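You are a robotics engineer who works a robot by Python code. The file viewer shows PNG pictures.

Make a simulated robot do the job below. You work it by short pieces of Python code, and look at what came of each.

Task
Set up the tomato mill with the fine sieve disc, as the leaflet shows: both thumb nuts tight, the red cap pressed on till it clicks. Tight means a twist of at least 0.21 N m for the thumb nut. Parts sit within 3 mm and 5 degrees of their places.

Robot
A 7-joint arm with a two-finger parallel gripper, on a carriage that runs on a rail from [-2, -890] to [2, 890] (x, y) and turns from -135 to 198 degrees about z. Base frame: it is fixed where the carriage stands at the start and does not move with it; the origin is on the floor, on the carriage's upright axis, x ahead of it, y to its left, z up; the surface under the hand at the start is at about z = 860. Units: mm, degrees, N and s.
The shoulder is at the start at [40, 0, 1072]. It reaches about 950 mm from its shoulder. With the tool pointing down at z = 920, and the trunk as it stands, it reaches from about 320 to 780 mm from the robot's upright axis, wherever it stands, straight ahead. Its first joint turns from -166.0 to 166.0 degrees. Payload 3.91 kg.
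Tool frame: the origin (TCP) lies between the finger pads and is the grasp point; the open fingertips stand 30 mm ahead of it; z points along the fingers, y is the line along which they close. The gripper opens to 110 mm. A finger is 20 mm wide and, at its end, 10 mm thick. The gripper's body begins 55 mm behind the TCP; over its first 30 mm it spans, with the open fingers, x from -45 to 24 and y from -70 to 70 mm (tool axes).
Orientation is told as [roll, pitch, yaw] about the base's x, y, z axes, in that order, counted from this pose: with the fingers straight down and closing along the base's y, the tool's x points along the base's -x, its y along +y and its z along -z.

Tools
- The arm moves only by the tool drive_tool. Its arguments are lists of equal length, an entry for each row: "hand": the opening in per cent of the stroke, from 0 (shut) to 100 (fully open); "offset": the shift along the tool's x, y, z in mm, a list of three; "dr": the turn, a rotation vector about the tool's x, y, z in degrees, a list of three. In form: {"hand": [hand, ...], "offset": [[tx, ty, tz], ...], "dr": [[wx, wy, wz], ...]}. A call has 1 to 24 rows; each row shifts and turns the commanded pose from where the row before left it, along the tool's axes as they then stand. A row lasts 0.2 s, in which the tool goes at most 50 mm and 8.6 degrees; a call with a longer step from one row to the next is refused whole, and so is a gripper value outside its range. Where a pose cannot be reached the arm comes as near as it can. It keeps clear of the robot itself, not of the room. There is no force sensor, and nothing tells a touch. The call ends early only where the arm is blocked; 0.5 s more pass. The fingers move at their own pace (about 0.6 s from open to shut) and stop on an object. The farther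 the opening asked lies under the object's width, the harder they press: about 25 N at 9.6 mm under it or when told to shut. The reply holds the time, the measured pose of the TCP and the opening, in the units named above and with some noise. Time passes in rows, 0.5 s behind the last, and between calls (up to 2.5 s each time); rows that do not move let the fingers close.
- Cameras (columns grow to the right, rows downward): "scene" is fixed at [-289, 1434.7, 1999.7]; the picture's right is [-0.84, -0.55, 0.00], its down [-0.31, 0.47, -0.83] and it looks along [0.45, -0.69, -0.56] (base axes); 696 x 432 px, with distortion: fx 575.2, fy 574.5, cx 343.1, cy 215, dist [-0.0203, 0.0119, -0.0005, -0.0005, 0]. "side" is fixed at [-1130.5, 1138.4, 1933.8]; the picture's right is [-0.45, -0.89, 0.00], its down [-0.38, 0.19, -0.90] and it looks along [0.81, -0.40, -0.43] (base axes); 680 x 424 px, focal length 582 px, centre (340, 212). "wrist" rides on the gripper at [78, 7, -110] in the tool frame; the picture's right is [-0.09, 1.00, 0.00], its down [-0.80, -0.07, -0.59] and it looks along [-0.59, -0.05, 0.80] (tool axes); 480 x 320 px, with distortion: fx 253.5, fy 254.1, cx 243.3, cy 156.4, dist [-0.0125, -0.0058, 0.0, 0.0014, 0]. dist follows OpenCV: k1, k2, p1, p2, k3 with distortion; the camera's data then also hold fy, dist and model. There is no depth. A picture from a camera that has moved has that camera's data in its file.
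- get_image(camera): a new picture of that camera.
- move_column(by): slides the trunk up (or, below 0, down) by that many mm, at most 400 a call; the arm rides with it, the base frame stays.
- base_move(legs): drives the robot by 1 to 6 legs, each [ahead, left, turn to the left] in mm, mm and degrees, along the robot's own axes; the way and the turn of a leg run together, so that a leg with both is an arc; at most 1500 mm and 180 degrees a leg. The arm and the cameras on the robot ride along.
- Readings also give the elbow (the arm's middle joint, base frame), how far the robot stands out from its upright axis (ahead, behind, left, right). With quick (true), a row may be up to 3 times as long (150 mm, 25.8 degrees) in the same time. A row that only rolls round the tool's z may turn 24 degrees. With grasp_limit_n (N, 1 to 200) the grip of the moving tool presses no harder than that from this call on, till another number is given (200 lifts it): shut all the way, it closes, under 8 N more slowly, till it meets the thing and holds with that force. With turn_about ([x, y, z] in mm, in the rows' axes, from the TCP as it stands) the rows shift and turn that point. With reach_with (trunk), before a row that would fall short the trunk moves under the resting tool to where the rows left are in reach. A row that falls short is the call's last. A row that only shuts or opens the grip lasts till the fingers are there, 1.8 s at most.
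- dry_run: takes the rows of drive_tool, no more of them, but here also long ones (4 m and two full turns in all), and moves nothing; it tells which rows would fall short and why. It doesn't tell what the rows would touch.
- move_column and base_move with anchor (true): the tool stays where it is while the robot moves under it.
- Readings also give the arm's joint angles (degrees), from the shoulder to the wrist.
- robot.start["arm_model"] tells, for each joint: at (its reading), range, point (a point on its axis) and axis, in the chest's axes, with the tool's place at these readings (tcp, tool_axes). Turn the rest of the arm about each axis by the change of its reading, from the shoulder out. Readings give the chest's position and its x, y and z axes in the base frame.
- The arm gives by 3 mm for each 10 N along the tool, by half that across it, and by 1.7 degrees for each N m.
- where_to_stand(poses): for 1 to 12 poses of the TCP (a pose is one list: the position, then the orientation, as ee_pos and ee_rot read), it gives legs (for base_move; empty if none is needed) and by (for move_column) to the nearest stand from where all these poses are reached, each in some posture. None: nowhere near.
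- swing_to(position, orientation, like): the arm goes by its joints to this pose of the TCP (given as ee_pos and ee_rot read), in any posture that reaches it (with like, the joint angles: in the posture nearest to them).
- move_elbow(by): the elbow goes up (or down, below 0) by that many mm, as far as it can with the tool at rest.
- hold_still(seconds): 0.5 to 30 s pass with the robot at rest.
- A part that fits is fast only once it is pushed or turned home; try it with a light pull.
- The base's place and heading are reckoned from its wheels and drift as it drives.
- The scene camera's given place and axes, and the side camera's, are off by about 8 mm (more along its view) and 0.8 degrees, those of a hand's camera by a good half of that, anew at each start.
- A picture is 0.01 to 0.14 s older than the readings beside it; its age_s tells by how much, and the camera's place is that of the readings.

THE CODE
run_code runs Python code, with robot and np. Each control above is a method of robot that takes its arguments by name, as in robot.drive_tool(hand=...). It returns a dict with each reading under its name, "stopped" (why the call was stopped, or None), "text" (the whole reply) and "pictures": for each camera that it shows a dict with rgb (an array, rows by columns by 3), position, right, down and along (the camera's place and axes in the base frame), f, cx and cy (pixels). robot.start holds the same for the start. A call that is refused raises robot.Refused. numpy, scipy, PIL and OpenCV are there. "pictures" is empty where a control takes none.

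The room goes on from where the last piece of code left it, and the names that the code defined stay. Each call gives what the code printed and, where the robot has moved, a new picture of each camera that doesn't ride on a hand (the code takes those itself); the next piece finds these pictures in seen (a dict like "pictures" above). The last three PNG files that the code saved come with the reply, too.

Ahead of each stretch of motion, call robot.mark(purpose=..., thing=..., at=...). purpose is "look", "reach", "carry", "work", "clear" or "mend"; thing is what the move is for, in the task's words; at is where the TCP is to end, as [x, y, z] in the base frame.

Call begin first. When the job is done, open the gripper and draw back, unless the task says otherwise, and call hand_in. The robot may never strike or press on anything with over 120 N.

Request:
begin()

```text
The code runs in /workdir/runs/start0.
time: 0.0
ee_pos: [451.7, -106.5, 1308.1]
ee_rot: [-0.1, 0.1, 0.0]
opening: 110.2
joint angles: [56.0, 6.6, 46.8, 80.9, -4.8, 94.5, -9.8]
elbow: [103.2, -43.5, 1446.2]
trunk travel left (down, up): [-517.0, 73.0]
robot x, y, heading: [1.2, -2.9, -0.2]
stands out: [497.0, 209.0, 1100.0, 1100.0]
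chest position: [-0.8, 0.7, 1072.2]
chest axes: [[1.0, 0.0, 0.0], [0.0, 1.0, 0.0], [0.0, 0.0, 1.0]]
at 0 s; pictures: scene, side
```

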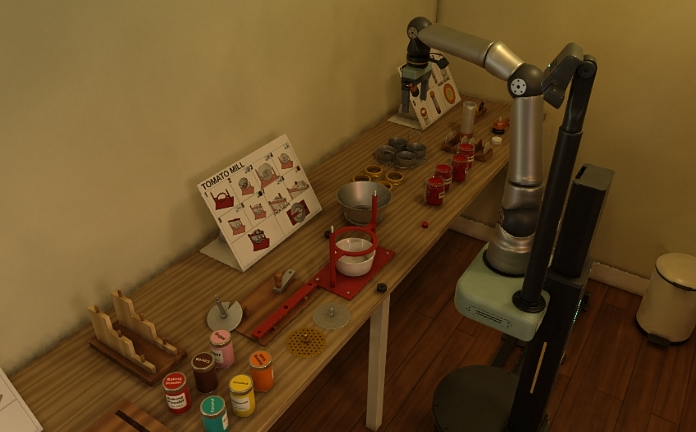

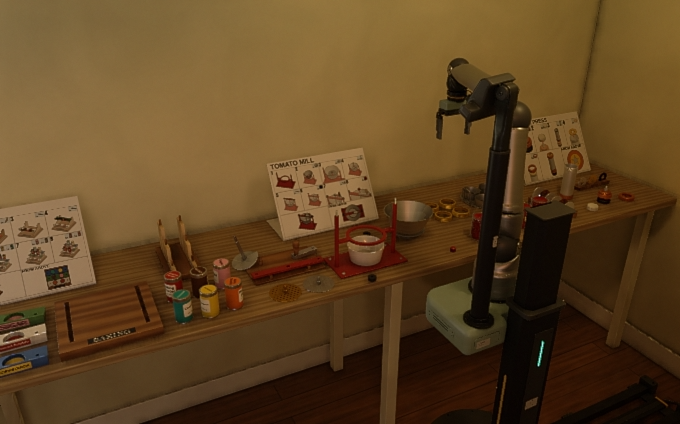

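```python
import numpy as np, cv2
from PIL import Image
print(robot.start.keys())
print(robot.start['text'])
print(robot.start['arm_model'])
def save(im,name,box=None,s=1):
    a=Image.fromarray(im)
    if box: a=a.crop(box)
    a=a.resize((int(a.width*s),int(a.height*s)),Image.BICUBIC); a.save(name)
w=robot.get_image(camera='wrist')
print(w.keys()); print(w['text'])
print({k:v for k,v in w['pictures']['wrist'].items() if k!='rgb'})
save(w['pictures']['wrist']['rgb'],'w.png',s=2)
sc=robot.start['pictures']['scene'];sd=robot.start['pictures']['side']
print({k:v for k,v in sc.items() if k!='rgb'})
print({k:v for k,v in sd.items() if k!='rgb'})
save(sc['rgb'],'sc.png',(180,120,460,380),4)
save(sd['rgb'],'sd.png',(220,135,480,315),5)
```

```text
dict_keys(['stopped', 'text', 'time', 'ee_pos', 'ee_rot', 'opening', 'joint angles', 'elbow', 'trunk travel left (down, up)', 'robot x, y, heading', 'stands out', 'chest position', 'chest axes', 'pictures', 'arm_model'])
time: 0.0
ee_pos: [451.7, -106.5, 1308.1]
ee_rot: [-0.1, 0.1, 0.0]
opening: 110.2
joint angles: [56.0, 6.6, 46.8, 80.9, -4.8, 94.5, -9.8]
elbow: [103.2, -43.5, 1446.2]
trunk travel left (down, up): [-517.0, 73.0]
robot x, y, heading: [1.2, -2.9, -0.2]
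stands out: [497.0, 209.0, 1100.0, 1100.0]
chest position: [-0.8, 0.7, 1072.2]
chest axes: [[1.0, 0.0, 0.0], [0.0, 1.0, 0.0], [0.0, 0.0, 1.0]]
{'at': [56.04, 6.63, 46.83, 80.93, -4.82, 94.47, -9.75], 'range': [[-164.0, 164.0], [-84.0, 118.0], [-147.0, 147.0], [2.0, 147.0], [-164.0, 164.0], [-115.0, 115.0], [-172.0, 172.0]], 'point': [[40.0, 0.0, -160.0], [40.0, 0.0, 0.0], [47.4, -10.9, 113.2], [101.7, -42.3, 374.5], [211.4, -64.5, 421.1], [451.9, -105.9, 440.3], [452.0, -105.9, 370.3]], 'axis': [[0.0, 0.0, -1.0], [0.8295, 0.5586, 0.0], [0.0645, -0.0958, 0.9933], [0.1628, 0.9831, 0.0842], [0.9824, -0.1694, 0.0786], [0.1699, 0.9855, 0.0004], [0.0007, 0.0003, -1.0]], 'slides': [False, False, False, False, False, False, False], 'tcp': [452.1, -105.9, 235.3], 'tool_axes': [[-1.0, 0.0005, -0.0007], [0.0005, 1.0, 0.0003], [0.0007, 0.0003, -1.0]]}
dict_keys(['stopped', 'text', 'taken', 'pictures'])
taken
{'position': array([ 374.3,  -97.6, 1417. ]), 'right': array([0.0883, 0.9961, 0.0018]), 'down': array([ 0.7999, -0.0719,  0.5958]), 'along': array([ 0.5937, -0.0511, -0.8031]), 'f': 253.5, 'cx': 243.3, 'cy': 156.4, 'fy': 254.1, 'dist': array([-0.0125, -0.0058,  0.    ,  0.0014,  0.    ]), 'model': 'radial', 'age_s': 0.044}
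{'position': array([-289. , 1434.7, 1999.7]), 'right': array([-0.8373, -0.5468,  0.    ]), 'down': array([-0.3059,  0.4684, -0.8288]), 'along': array([ 0.4532, -0.694 , -0.5595]), 'f': 575.2, 'cx': 343.1, 'cy': 215.0, 'fy': 574.5, 'dist': array([-0.0203,  0.0119, -0.0005, -0.0005,  0.    ]), 'model': 'radial', 'age_s': 0.029}
{'position': array([-1130.5,  1138.4,  1933.8]), 'right': array([-0.4471, -0.8945,  0.    ]), 'down': array([-0.3848,  0.1923, -0.9028]), 'along': array([ 0.8075, -0.4036, -0.4301]), 'f': 582.5, 'cx': 340.0, 'cy': 212.0, 'age_s': 0.019}
at 0 s; pictures: w.png, sc.png, sd.png
```

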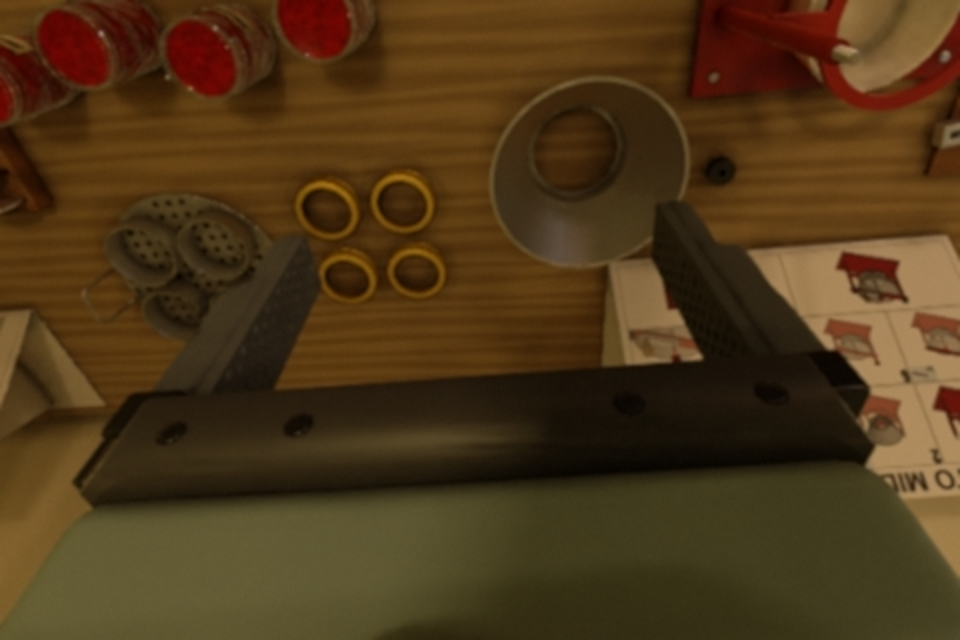

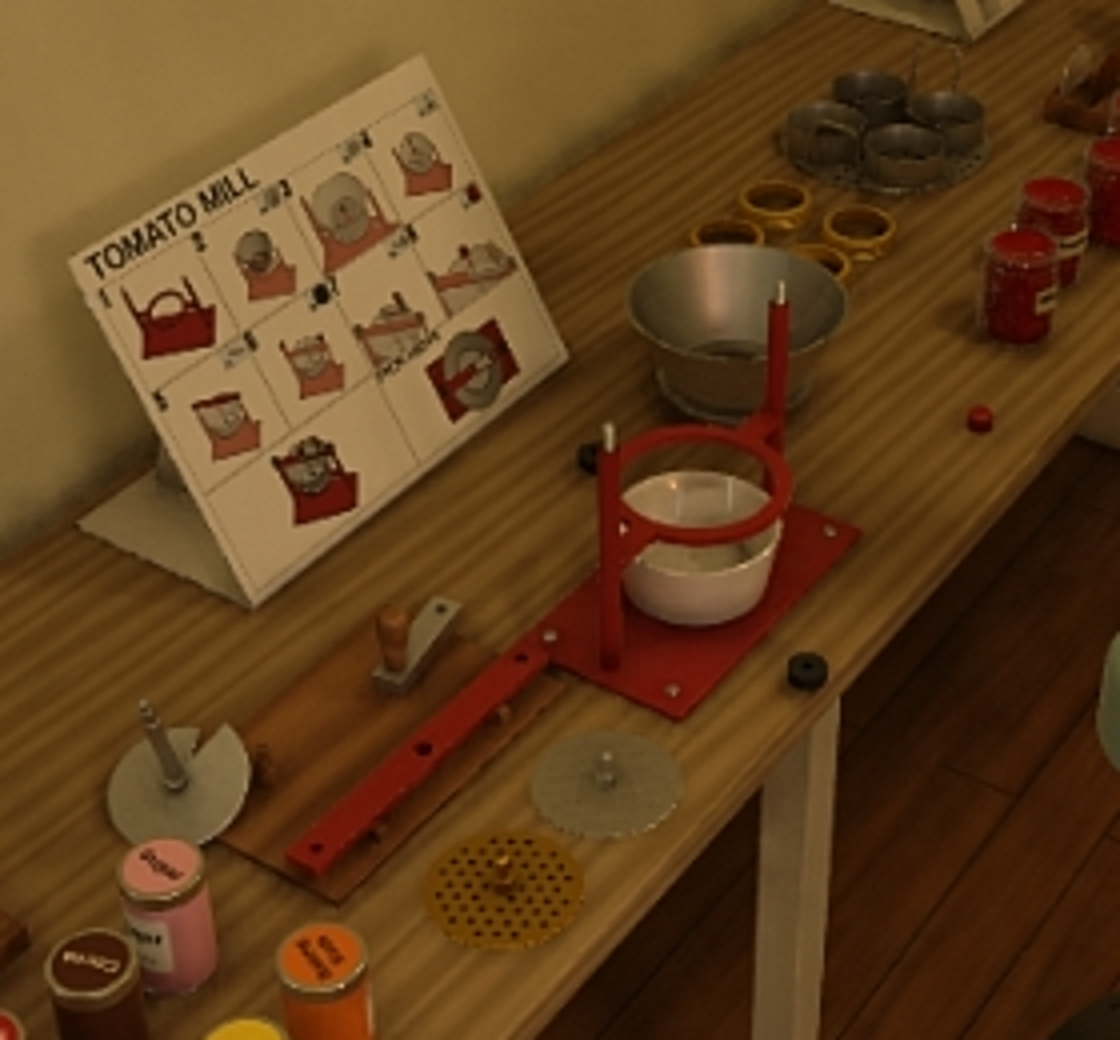

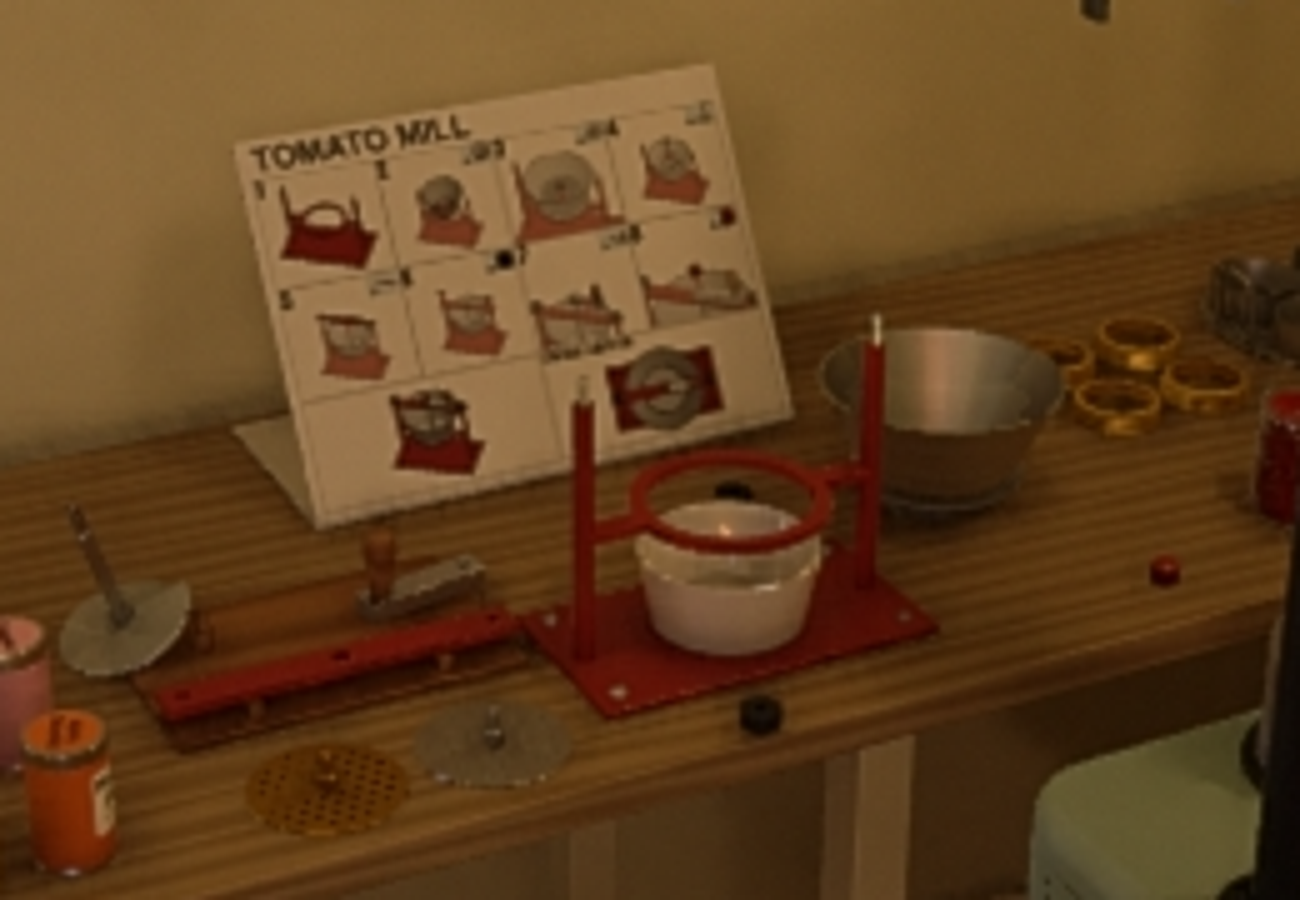

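```python
from scipy.spatial.transform import Rotation as Rot
from scipy.optimize import least_squares
np.set_printoptions(precision=1,suppress=True,linewidth=150)
def grab(cam,n=6):
    ps=[robot.get_image(camera=cam)['pictures'][cam] for _ in range(n)]
    p=dict(ps[-1]); p['rgb']=np.clip(np.mean([q['rgb'].astype(float) for q in ps],0)+.5,0,255).astype(np.uint8)
    p['rgbf']=np.mean([q['rgb'].astype(float) for q in ps],0)
    for k in ['position','right','down','along']: p[k]=np.mean([q[k] for q in ps],0)
    return p
def KD(c):
    K=np.array([[c['f'],0,c['cx']],[0,c.get('fy',c['f']),c['cy']],[0,0,1.]])
    return K,np.array(c.get('dist',np.zeros(5)),float)
def RC(c):
    M=np.array([c['right'],c['down'],c['along']],float)
    u,_,vt=np.linalg.svd(M); return u@vt
def proj(c,P):
    P=np.atleast_2d(np.array(P,float)); K,D=KD(c)
    q=(P-c['position'])@RC(c).T
    uv,_=cv2.projectPoints(q,np.zeros(3),np.zeros(3),K,D); return uv.reshape(-1,2)
def ray(c,uv):
    K,D=KD(c); n=cv2.undistortPoints(np.array(uv,float).reshape(-1,1,2),K,D).reshape(-1,2)
    d=np.c_[n,np.ones(len(n))]@RC(c); return d/np.linalg.norm(d,axis=1,keepdims=True)
def onz(c,uv,z):
    d=ray(c,uv); t=(z-c['position'][2])/d[:,2]; P=c['position']+d*t[:,None]; return P[0] if len(P)==1 else P
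def tri(obs):
    A=np.zeros((3,3));b=np.zeros(3)
    for c,uv in obs:
        d=ray(c,uv)[0]; M=np.eye(3)-np.outer(d,d); A+=M; b+=M@c['position']
    P=np.linalg.solve(A,b)
    return P,[np.round(proj(c,P)[0]-uv,1) for c,uv in obs]
SC=grab('scene',12); SD=grab('side',12); W0=grab('wrist',8)
def show(c,name,box=None,s=1,gam=0.75,grid=0,pts=None):
    im=c['rgbf'] if 'rgbf' in c else c['rgb'].astype(float)
    im=(np.clip(im/255*1.15,0,1)**gam*255).astype(np.uint8)
    if box is None: box=(0,0,im.shape[1],im.shape[0])
    x0,y0,x1,y1=[int(v) for v in box]
    x0=max(x0,0);y0=max(y0,0);x1=min(x1,im.shape[1]);y1=min(y1,im.shape[0])
    a=cv2.resize(im[y0:y1,x0:x1],None,fx=s,fy=s,interpolation=cv2.INTER_CUBIC)
    a=np.ascontiguousarray(a)
    f=lambda u,v:(int(round((u-x0+.5)*s-.5)),int(round((v-y0+.5)*s-.5)))
    if grid:
        for u in range((x0//grid+1)*grid,x1,grid):
            X=f(u,0)[0]; cv2.line(a,(X,0),(X,8),(0,255,255),1); cv2.putText(a,str(u),(X-12,20),0,.4,(0,255,255),1)
            for v in range((y0//grid+1)*grid,y1,grid): cv2.circle(a,f(u,v),1,(0,255,255),-1)
        for v in range((y0//grid+1)*grid,y1,grid):
            Y=f(0,v)[1]; cv2.line(a,(0,Y),(8,Y),(0,255,255),1); cv2.putText(a,str(v),(10,Y+4),0,.4,(0,255,255),1)
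    if pts is not None:
        for u,v in pts: cv2.circle(a,f(u,v),1,(0,255,0),-1)
    Image.fromarray(a).save(name)
show(SC,'a.png',(190,125,335,280),7)
show(SD,'b.png',(260,140,390,245),9)
show(SC,'c.png',(195,170,445,370),5,grid=20)
```

```text
at 0 s; pictures: a.png, b.png, c.png
```

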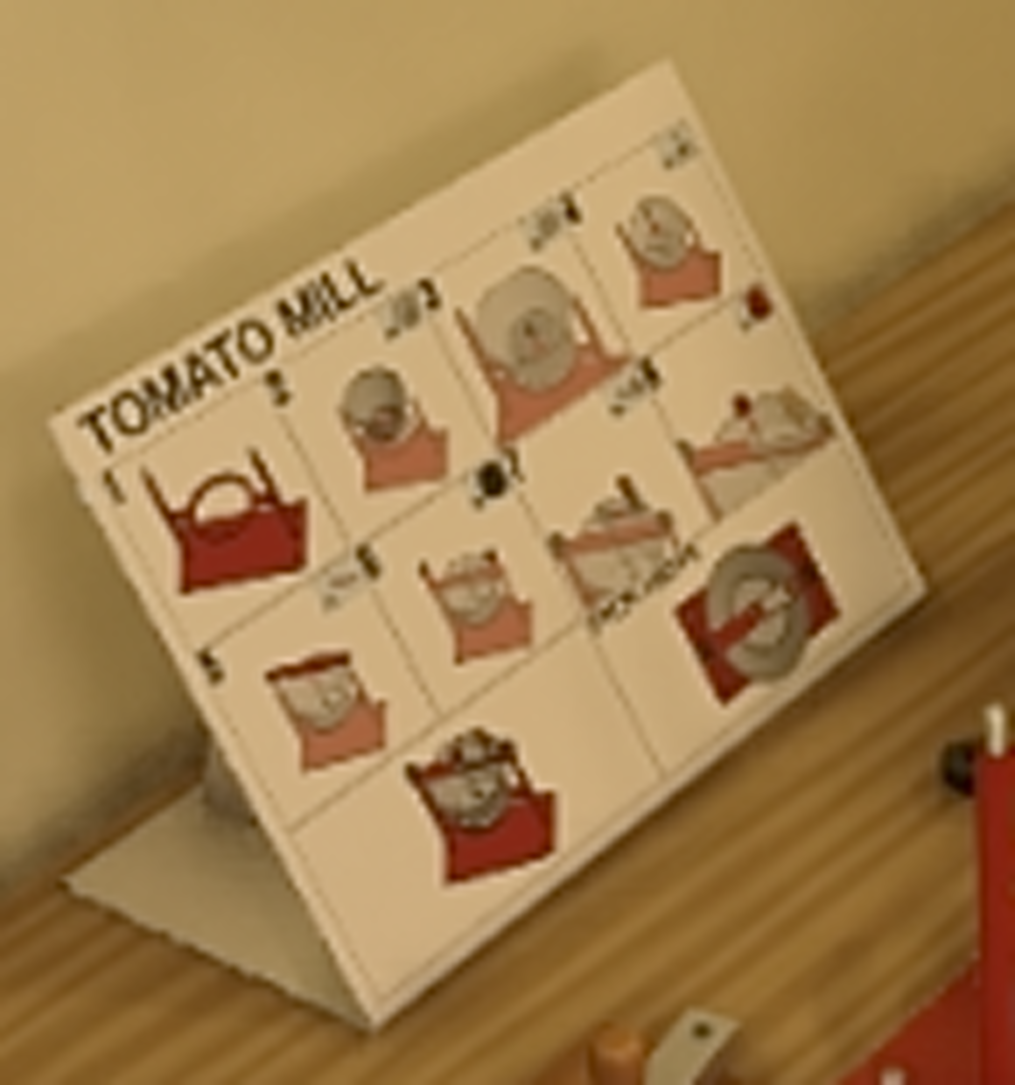

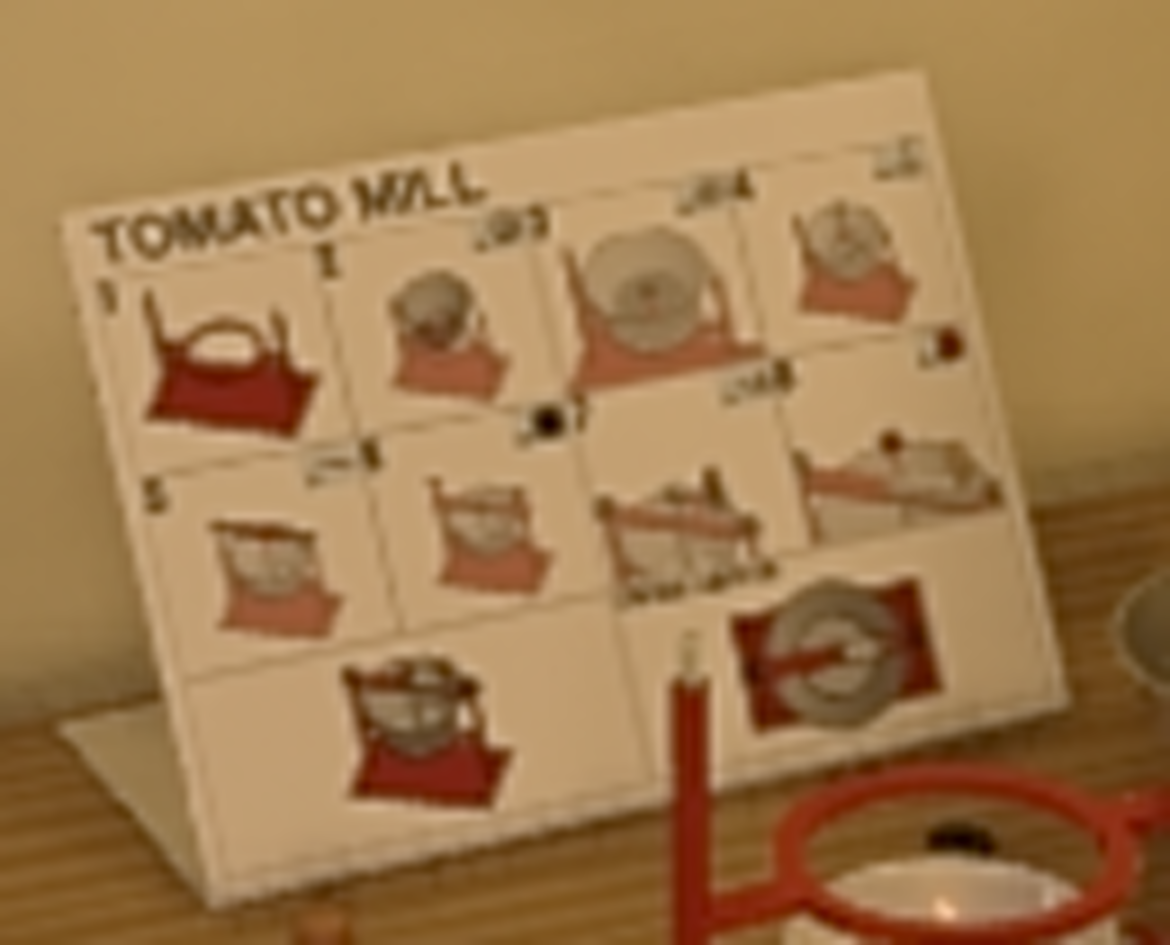

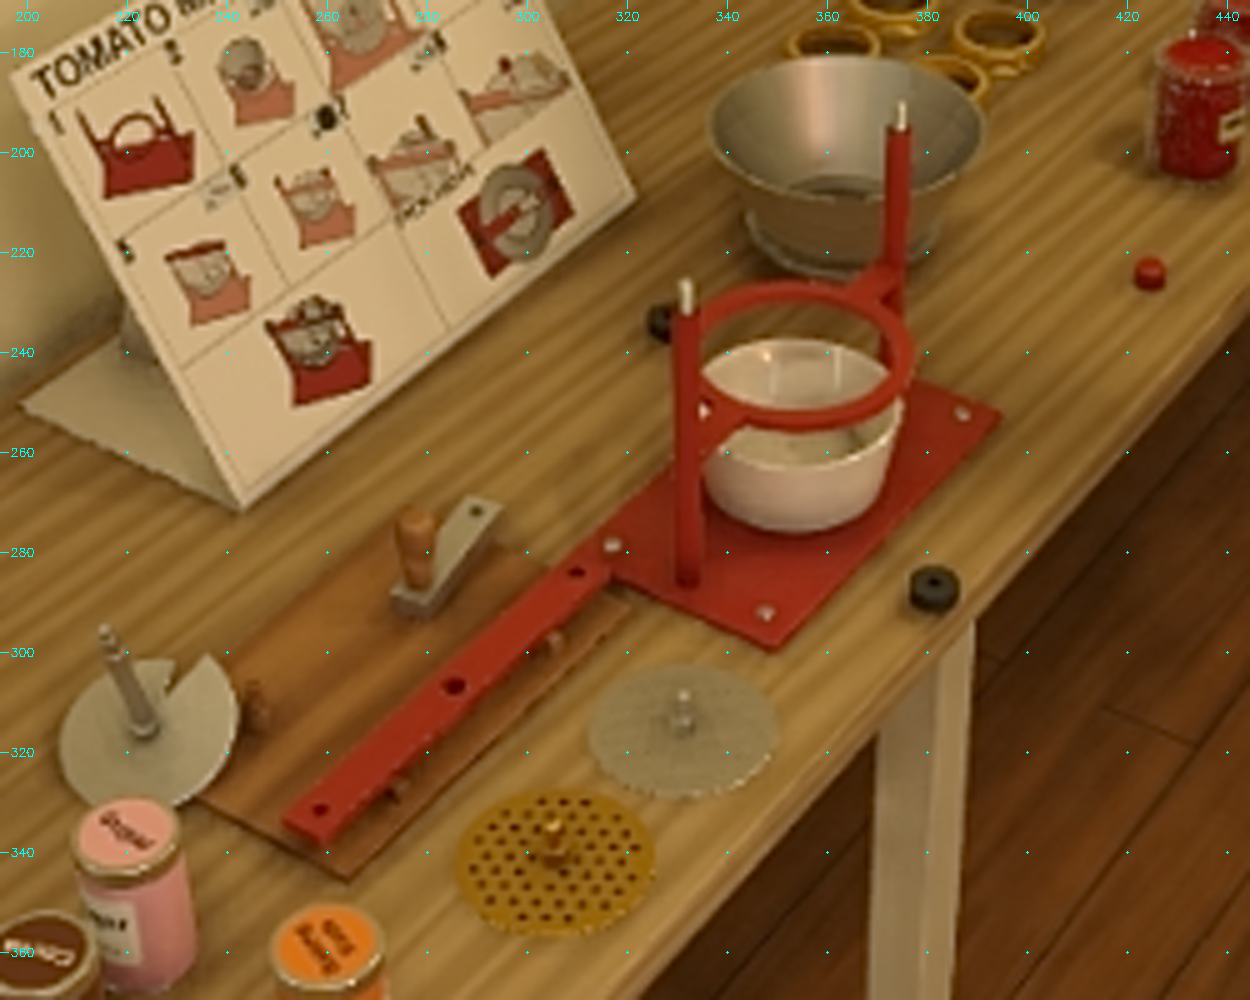

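```python
show(SD,'a.png',(225,185,470,315),5,grid=20)
show(W0,'b.png',(230,0,480,170),5,grid=20)
show(SC,'c.png',(200,260,330,360),9,grid=10)
```

```text
at 0 s; pictures: a.png, b.png, c.png
```

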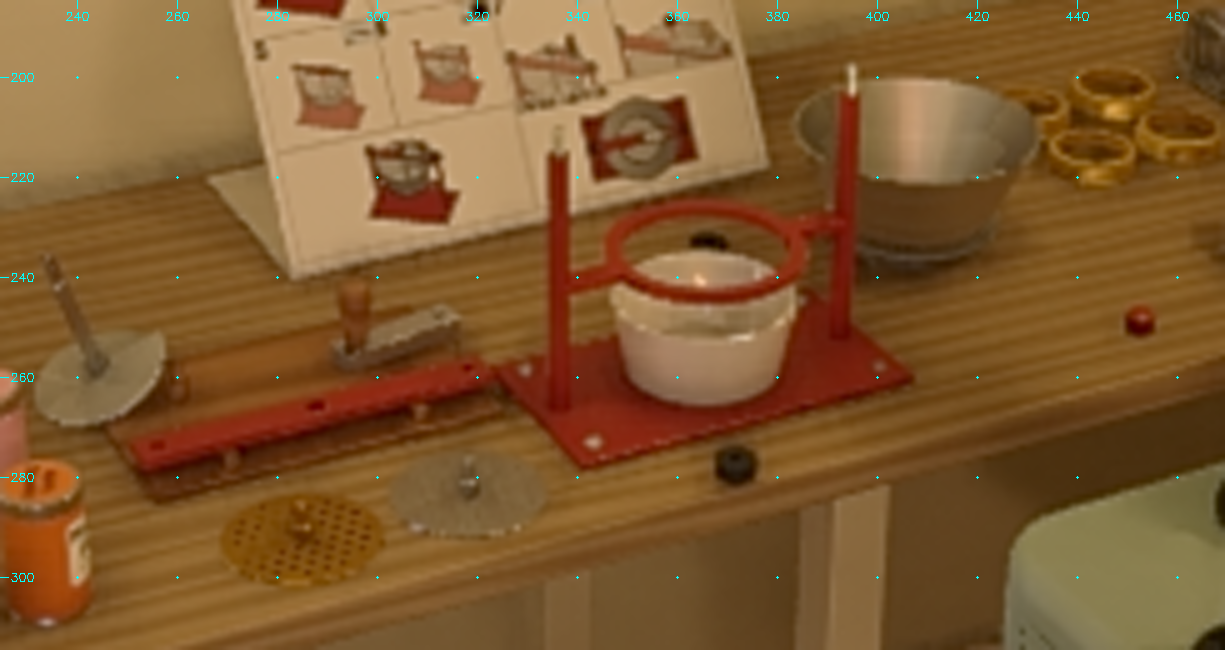

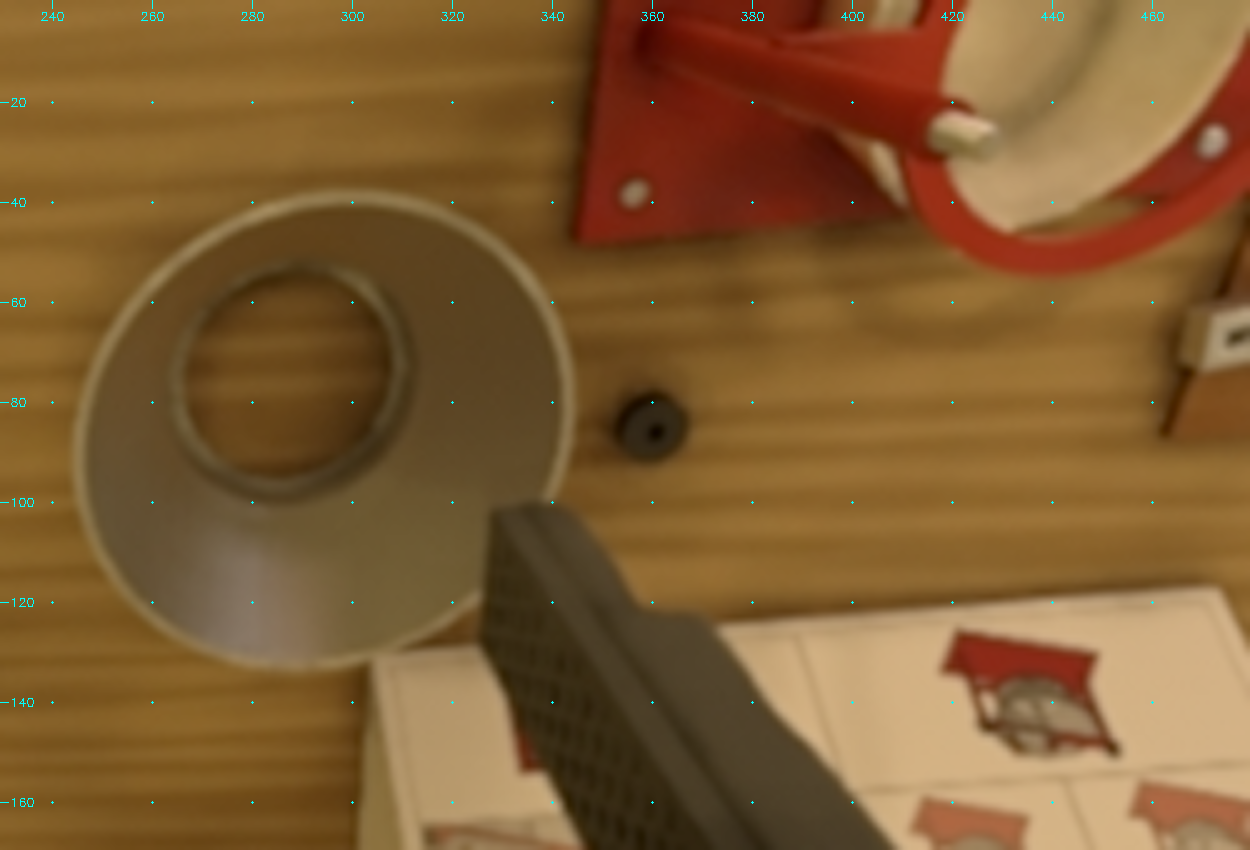

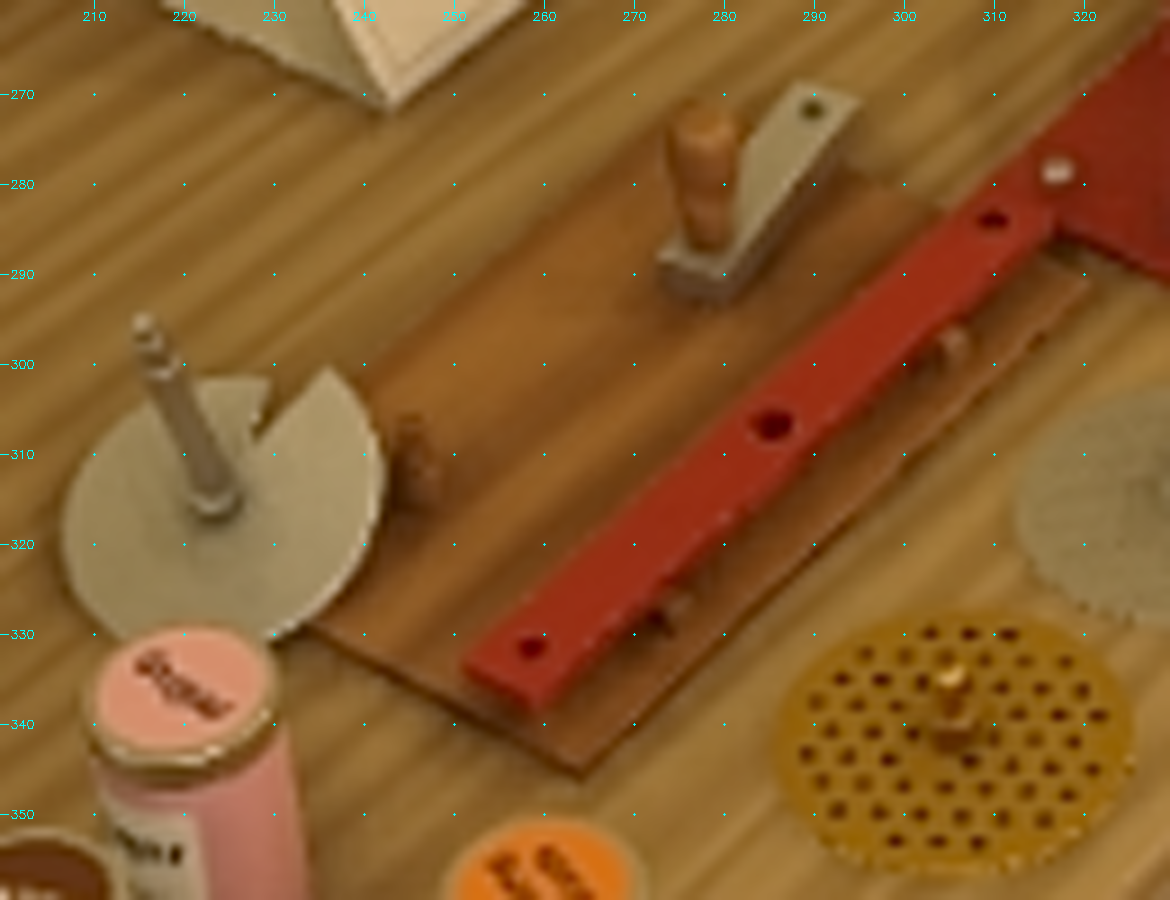

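```python
def cv(x,y,x0,y0,s): return np.array([(x+.5)/s-.5+x0,(y+.5)/s-.5+y0])
sc=lambda x,y:(SC,cv(x,y,195,170,5)); sd=lambda x,y:(SD,cv(x,y,225,185,5)); w0=lambda x,y:(W0,cv(x,y,230,0,5)); sc2=lambda x,y:(SC,cv(x,y,200,260,9))
F={
'studR':[sc(902,104),sd(852,67),w0(984,140)],
'studL':[sc(686,283),sd(559,128)],
'postR':[sc(899,128),sd(850,95)],
'postL':[sc(686,314),sd(558,155)],
'scrFR':[sc(963,413),sd(879,366)],
'scrFL':[sc(766,612),sd(593,442)],
'scrBL':[sc(613,545),sd(525,370),w0(1212,142)],
'scrBR':[sd(802,301),w0(635,193)],
'nutF':[sc(934,580),sd(736,457)],
'nutB':[sd(708,239),w0(655,431)],
'cap':[sc(1150,272),sd(1139,319)],
'fineTop':[sc(684,695),sd(469,460)],
'coarseTop':[sc(554,825),sd(301,504)],
'brH_R':[sc(577,572),sd(468,368)],
'brH_C':[sc(455,686),sd(316,405)],
'brH_L':[sc(320,809),sd(156,445)],
'crankHole':[sc(477,511),sd(442,316)],
'crankKnob':[sc(417,520),sd(354,286)],
'rotTop':[sc2(143,320),sd(46,257)],
'rotHub':[sc2(214,500),sd(96,364)],
'leafBL':[sc(242,510),sd(294,279)],
'leafBR':[sc(637,197),sd(768,168),w0(369,655)],
'plateFL':[sc(776,648),sd(585,466)],
'plateFR':[sc(1002,412),sd(912,377)],
'boardFL':[sc(347,878),sd(158,500)],
}
for k,o in F.items():
    P,e=tri(o); print(k,P,e)
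```

```text
studR [ 452.9  123.8 1084.8] [array([-0.6, -2.4]), array([1.6, 3.3]), array([5.3, 3.3])]
studL [ 441.4  369.9 1099.8] [array([ 0.6, -2.6]), array([-1. ,  1.9])]
postR [ 440.3  142.4 1079.2] [array([ 0.4, -1.8]), array([-0.7,  1.4])]
postL [ 440.7  371.2 1080.2] [array([ 0.6, -2.6]), array([-1.1,  1.9])]
scrFR [384.5 144.8 888.5] [array([ 0.5, -2.3]), array([-1. ,  1.8])]
scrFL [387.4 371.3 887. ] [array([ 0.5, -2.2]), array([-1. ,  1.6])]
scrBL [509.8 355.5 869.7] [array([-0.1, -2.1]), array([1.2, 3.1]), array([3.2, 2.7])]
scrBR [509.3 122.5 877.9] [array([1.7, 1. ]), array([2.6, 2.8])]
nutF [316.5 299.9 893.9] [array([ 0.5, -2.4]), array([-1.1,  1.8])]
nutB [608.6 146.6 886.9] [array([2.1, 1.6]), array([3.1, 3.6])]
cap [354.7 -59.7 890.1] [array([ 0.5, -2.3]), array([-1.,  2.])]
fineTop [378.3 468.7 904.1] [array([ 0.6, -2.6]), array([-1.2,  1.8])]
coarseTop [380.3 587.3 903.3] [array([ 0.6, -2.5]), array([-1.2,  1.7])]
brH_R [486.8 419.4 905.8] [array([ 0.6, -2.3]), array([-1. ,  1.7])]
brH_C [486.8 534.  906.2] [array([ 0.6, -2.5]), array([-1.2,  1.7])]
brH_L [487.9 648.1 906. ] [array([ 0.6, -2.3]), array([-1.1,  1.5])]
crankHole [575.  400.  898.5] [array([ 0.6, -2.3]), array([-1. ,  1.7])]
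crankKnob [557.8 474.2 950.3] [array([ 0.5, -2.2]), array([-1. ,  1.6])]
rotTop [ 591.4  683.3 1007.9] [array([ 0.6, -2.1]), array([-0.9,  1.3])]
rotHub [609.3 651.2 905.2] [array([ 0.8, -2.7]), array([-1.3,  1.8])]
leafBL [707.9 463.2 881.4] [array([ 0.5, -1.9]), array([-0.9,  1.4])]
leafBR [719.6  31.  868.8] [array([-0.4, -2. ]), array([1.5, 2.7]), array([2.5, 2.1])]
plateFL [370.3 386.7 880.6] [array([ 0.6, -2.6]), array([-1.2,  1.9])]
plateFR [365.3 128.7 886.1] [array([ 0.5, -2.1]), array([-0.9,  1.7])]
boardFL [464.2 657.5 878. ] [array([ 0.8, -2.7]), array([-1.3,  1.8])]
at 0 s; pictures: none, as the robot has not moved
```

```python
np.set_printoptions(precision=2,suppress=True,linewidth=150)
ps=[robot.get_image(camera='wrist')['pictures']['wrist'] for _ in range(6)]
for p in ps: print(p['position'],np.round(p['along']*1000,1),np.round(p['right']*1000,1))
poses=[[355,-80,900,0,0,0],[510,0,940,0,-25,90],[610,140,900,0,0,0],[316,280,900,0,0,0],[445,238,1150,0,0,0],[380,450,900,0,0,0],[490,515,900,0,0,90],[570,420,910,0,0,90],[595,660,970,17,-10,0],[355,238,1040,0,-25,0]]
print(robot.where_to_stand(poses=poses)['text'])
for p in poses: print(p,robot.where_to_stand(poses=[p])['text'])
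```

```text
[ 374.3  -97.6 1417. ] [ 593.7  -51.1 -803.1] [ 88.3 996.1   1.8]
[ 374.3  -97.6 1417. ] [ 593.7  -51.1 -803.1] [ 88.3 996.1   1.8]
[ 374.3  -97.6 1417. ] [ 593.7  -51.1 -803.1] [ 88.3 996.1   1.8]
[ 374.3  -97.6 1417. ] [ 593.7  -51.1 -803.1] [ 88.3 996.1   1.8]
[ 374.3  -97.6 1417. ] [ 593.7  -51.1 -803.1] [ 88.3 996.1   1.8]
[ 374.3  -97.6 1417. ] [ 593.7  -51.1 -803.1] [ 88.3 996.1   1.8]
legs: [[0.4, 150.9, 0.0]]
by: 0.0
[355, -80, 900, 0, 0, 0] legs: []
by: 0.0
[510, 0, 940, 0, -25, 90] legs: []
by: 0.0
[610, 140, 900, 0, 0, 0] legs: []
by: 0.0
[316, 280, 900, 0, 0, 0] legs: []
by: 0.0
[445, 238, 1150, 0, 0, 0] legs: []
by: 0.0
[380, 450, 900, 0, 0, 0] legs: []
by: 0.0
[490, 515, 900, 0, 0, 90] legs: [[0.3, 147.7, 0.0]]
by: 0.0
[570, 420, 910, 0, 0, 90] legs: [[0.4, 150.9, 0.0]]
by: 0.0
[595, 660, 970, 17, -10, 0] legs: [[0.9, 372.7, 0.0]]
by: 0.0
[355, 238, 1040, 0, -25, 0] legs: []
by: 0.0
at 0 s; pictures: scene, side
```

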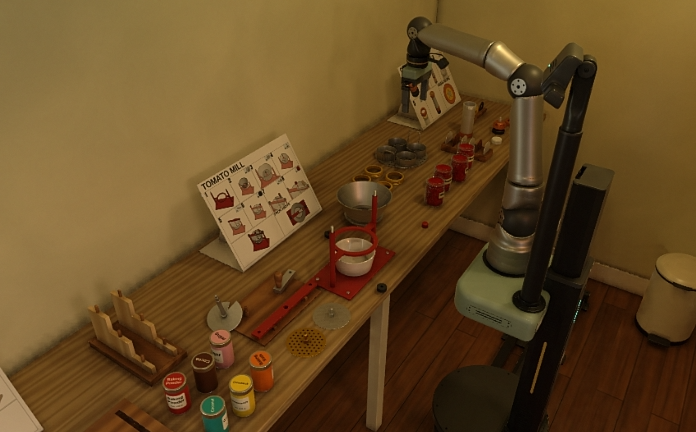

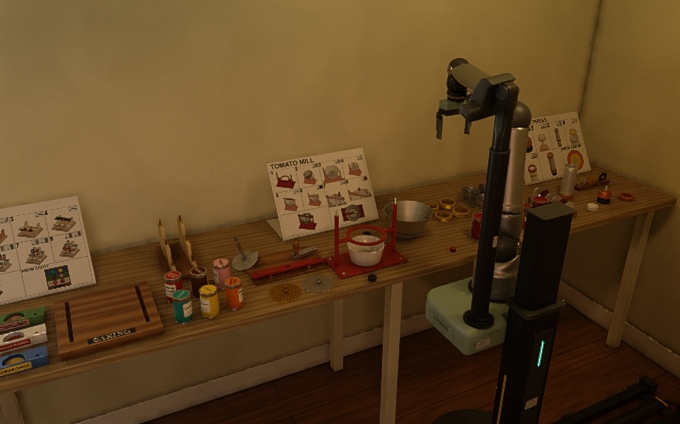

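```python
R0=np.diag([-1.,1,-1])
def Rrpy(r,p,y): return Rot.from_euler('xyz',[r,p,y],degrees=True).as_matrix()@R0
def rpy(R): return Rot.from_matrix(R@R0.T).as_euler('xyz',degrees=True)
def rv(v): return Rot.from_rotvec(np.array(v,float),degrees=True).as_matrix()
def rvec(R): return Rot.from_matrix(R).as_rotvec(degrees=True)
class S: pass
S.p=np.array([452.,-105.9,1307.6]); S.R=R0.copy(); S.h=100.; S.last=robot.start; S.log=[]
def torows(poses,p=None,R=None):
    p=S.p if p is None else p; R=S.R if R is None else R
    H,O,D=[],[],[]
    for q,Q,h in poses:
        H.append(float(np.clip(h,0,100))); O.append((R.T@(q-p)).tolist()); D.append(rvec(R.T@Q).tolist()); p,R=q,Q
    return dict(hand=H,offset=O,dr=D)
def dry(wps):
    return robot.dry_run(**torows([(np.array(p,float),R,100) for p,R in wps]))
b=260
for p,o in [([316,280-b,897],(0,0,0)),([316,280-b,897],(0,0,90)),([316,280-b,897],(0,0,-90)),([596,655-b,965],(-17,-10,0)),([355,-80-b,897],(0,0,0)),([510,0-b,935],(25,0,90)),([510,0-b,935],(-25,0,-90)),([360,238-b,1035],(25,0,90)),([360,238-b,1035],(-25,0,-90)),([445,238-b,1250],(0,0,0))]:
    R=Rrpy(*o); r=dry([([p[0],p[1],1200],R),(p,R)]); print(p,o,R[:,2],r['text'][:400])
print(r.keys())
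```

```text
[316, 20, 897] (0, 0, 0) [ 0.  0. -1.] would fall short: row 2 (row 2: joint 4 at its end (1 is at the shoulder); short by 22.0 mm and 0.0 degrees; the last pose is in reach with the trunk moved by -50.0 mm; with reach_with the robot looks for a place from which the rows are in reach)
[316, 20, 897] (0, 0, 90) [ 0.  0. -1.] would fall short: row 2 (row 2: joint 4 at its end (1 is at the shoulder); short by 33.0 mm and 0.0 degrees; the last pose is in reach with the trunk moved by -50.0 mm; with reach_with the robot looks for a place from which the rows are in reach)
[316, 20, 897] (0, 0, -90) [ 0.  0. -1.] would fall short: row 2 (row 2: joint 4 at its end (1 is at the shoulder); short by 33.0 mm and 0.0 degrees; the last pose is in reach with the trunk moved by -50.0 mm; with reach_with the robot looks for a place from which the rows are in reach)
[596, 395, 965] (-17, -10, 0) [ 0.17 -0.29 -0.94] would fall short: row 1 (row 1: joint 6 at its end (1 is at the shoulder); short by 29.0 mm and 1.0 degrees; another posture of the arm reaches the last pose; with reach_with the robot looks for a place from which the rows are in reach)
[355, -340, 897] (0, 0, 0) [ 0.  0. -1.] every row is in reach
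[510, -260, 935] (25, 0, 90) [-0.42  0.   -0.91] every row is in reach
[510, -260, 935] (-25, 0, -90) [-0.42 -0.   -0.91] every row is in reach
[360, -22, 1035] (25, 0, 90) [-0.42  0.   -0.91] every row is in reach
[360, -22, 1035] (-25, 0, -90) [-0.42 -0.   -0.91] every row is in reach
[445, -22, 1250] (0, 0, 0) [ 0.  0. -1.] every row is in reach
dict_keys(['stopped', 'text', 'every row is in reach', 'pictures'])
at 0 s; pictures: scene, side
```

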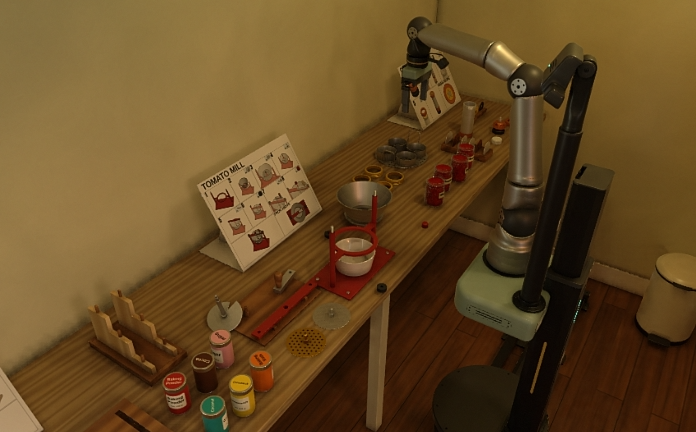

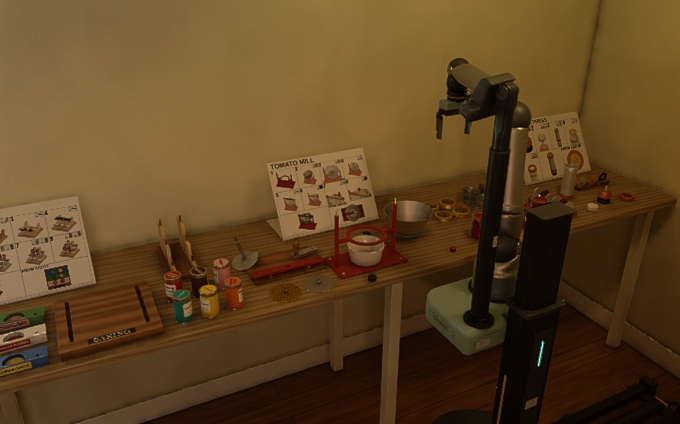

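```python
tests=[('nutF',[316,280,897],(0,0,0),60),('nutF90',[316,280,897],(0,0,90),60),('rot',[596,655,965],(-17,-10,0),80),('cap',[355,-80,897],(0,0,0),100),('bowl',[510,0,935],(-25,0,90),150),('bowl-',[510,0,935],(25,0,-90),150),('bowlset',[360,238,1035],(-25,0,90),100),('bowlset-',[360,238,1035],(25,0,-90),100),('top',[445,238,1150],(0,0,0),130),('disc',[380,450,900],(0,0,0),250),('nutB',[610,140,897],(0,0,0),230),('brid',[490,515,897],(0,0,90),250)]
for b,dz in [(150,0),(260,-50),(340,-40),(410,0)]:
    print('---',b,dz)
    for n,p,o,up in tests:
        R=Rrpy(*o); q=np.array(p)-[0,b,dz]; r=dry([(q+[0,0,up],R),(q,R)])
        if 'every row' not in r['text']: print(n,r['text'][:230])
```

```text
--- 150 0
rot would fall short: row 1, 2 (row 1: the arm is stretched; short by 61.0 mm and 1.0 degrees; no clear posture reaches the last pose from here; it does with the tool turned by [20.0, -20.0, 10.0] degrees about the base axes; with rea
--- 260 -50
--- 340 -40
--- 410 0
at 0 s; pictures: scene, side
```

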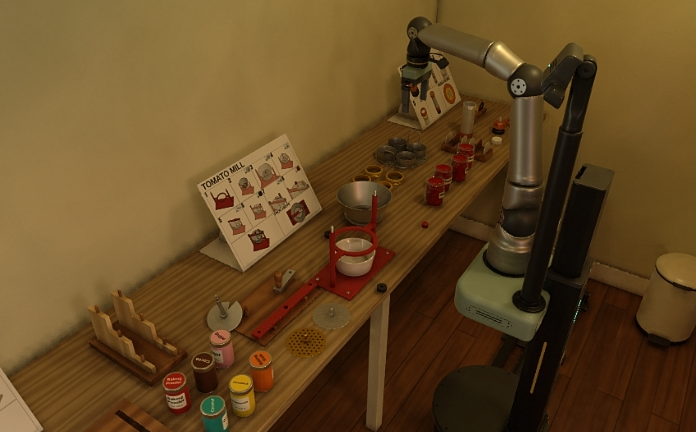

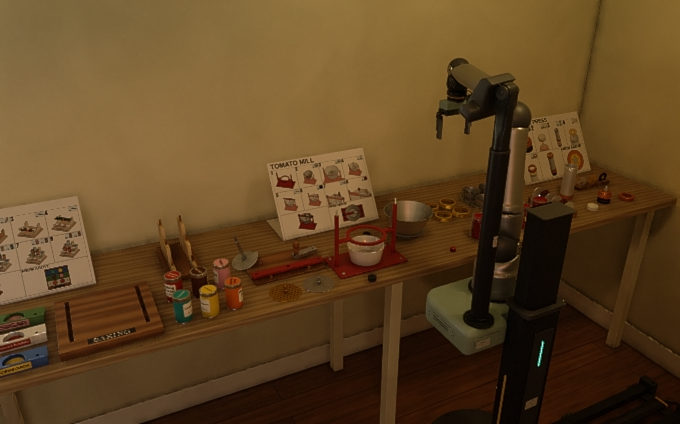

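```python
pole,_=tri([(SC,np.array([529,299.])),(SD,np.array([478,320.]))]); print(pole)
col,_=tri([(SC,np.array([594,175.])),(SD,np.array([550,210.]))]); print(col)
for b in [0,260,340,410]:
    print(b,'side',proj(SD,[pole+[0,b,400],[40,b,1100],[100,b-50,1440],col+[0,b,0]]).round().tolist(),'scene',proj(SC,[pole+[0,b,400],[40,b,1100],[100,b-50,1440]]).round().tolist())
```

```text
[-72.55 166.62 927.81]
[-130.82   18.45 1269.99]
0 side [[493.0, 194.0], [504.0, 240.0], [517.0, 123.0], [549.0, 212.0]] scene [[560.0, 171.0], [520.0, 206.0], [526.0, 83.0]]
260 side [[408.0, 213.0], [432.0, 259.0], [443.0, 136.0], [470.0, 232.0]] scene [[524.0, 224.0], [487.0, 252.0], [490.0, 117.0]]
340 side [[379.0, 220.0], [408.0, 265.0], [419.0, 140.0], [444.0, 239.0]] scene [[511.0, 244.0], [474.0, 269.0], [477.0, 130.0]]
410 side [[353.0, 226.0], [387.0, 271.0], [396.0, 144.0], [419.0, 245.0]] scene [[498.0, 263.0], [463.0, 284.0], [465.0, 141.0]]
at 0 s; pictures: none, as the robot has not moved
```

```python
V={'w0':W0}
def rd(r):
    S.last=r
    print('t',r['time'],'pos',r['ee_pos'],'rot',r['ee_rot'],'open',r['opening'],'J',r['joint angles'],'stop',r['stopped'])
def look(name,n=6):
    c=grab('wrist',n); c['cmd']=(S.p.copy(),S.R.copy()); c['rd']={k:S.last[k] for k in ['ee_pos','ee_rot','opening','joint angles']}; V[name]=c; return c
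robot.mark(purpose='reach',thing='mill bowl',at=[452,144,1258])
r=robot.base_move(legs=[[0,250,0]]); print(r['text']); rd(r)
S.p=S.p+[0,250,0]
c=look('w1'); print(c['position'],c['along'],c['right'])
r=robot.move_column(by=-50); print(r['text']); rd(r)
S.p=S.p+[0,0,-50]
c=look('w2'); print(c['position'],c['along'],c['right'])
show(V['w1'],'a.png',s=2.6);show(V['w2'],'b.png',s=2.6)
```

```text
time: 2.0
ee_pos: [452.7, 142.7, 1308.0]
ee_rot: [-0.1, 0.1, -0.1]
opening: 110.2
joint angles: [56.0, 6.6, 46.8, 80.9, -4.8, 94.5, -9.8]
elbow: [102.4, 204.0, 1447.8]
trunk travel left (down, up): [-517.0, 73.0]
robot x, y, heading: [-1.3, 250.1, -0.0]
stands out: [497.0, 209.0, 852.0, 1348.0]
chest position: [-0.1, 248.1, 1070.9]
chest axes: [[1.0, -0.0014, 0.0], [0.0014, 1.0, -0.0001], [0.0, 0.0001, 1.0]]
t 2.0 pos [452.7, 142.7, 1308.0] rot [-0.1, 0.1, -0.1] open 110.2 J [56.0, 6.6, 46.8, 80.9, -4.8, 94.5, -9.8] stop None
[ 372.6  149.5 1416.9] [ 0.59 -0.05 -0.8 ] [ 0.09  1.   -0.  ]
time: 3.2
ee_pos: [453.0, 142.5, 1256.4]
ee_rot: [-0.1, 0.1, -0.1]
opening: 110.2
joint angles: [56.4, 6.7, 47.3, 80.9, -4.9, 94.5, -9.7]
elbow: [105.5, 206.3, 1397.8]
trunk travel left (down, up): [-467.0, 123.0]
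robot x, y, heading: [1.0, 248.0, -0.1]
stands out: [497.0, 209.0, 851.0, 1349.0]
chest position: [0.9, 249.1, 1023.1]
chest axes: [[1.0, -0.0015, 0.0], [0.0015, 1.0, 0.0], [0.0, 0.0, 1.0]]
t 3.2 pos [453.0, 142.5, 1256.4] rot [-0.1, 0.1, -0.1] open 110.2 J [56.4, 6.7, 47.3, 80.9, -4.9, 94.5, -9.7] stop None
[ 374.4  149.9 1366.5] [ 0.59 -0.05 -0.8 ] [ 0.09  1.   -0.  ]
at 3 s; pictures: scene, side, a.png, b.png
```

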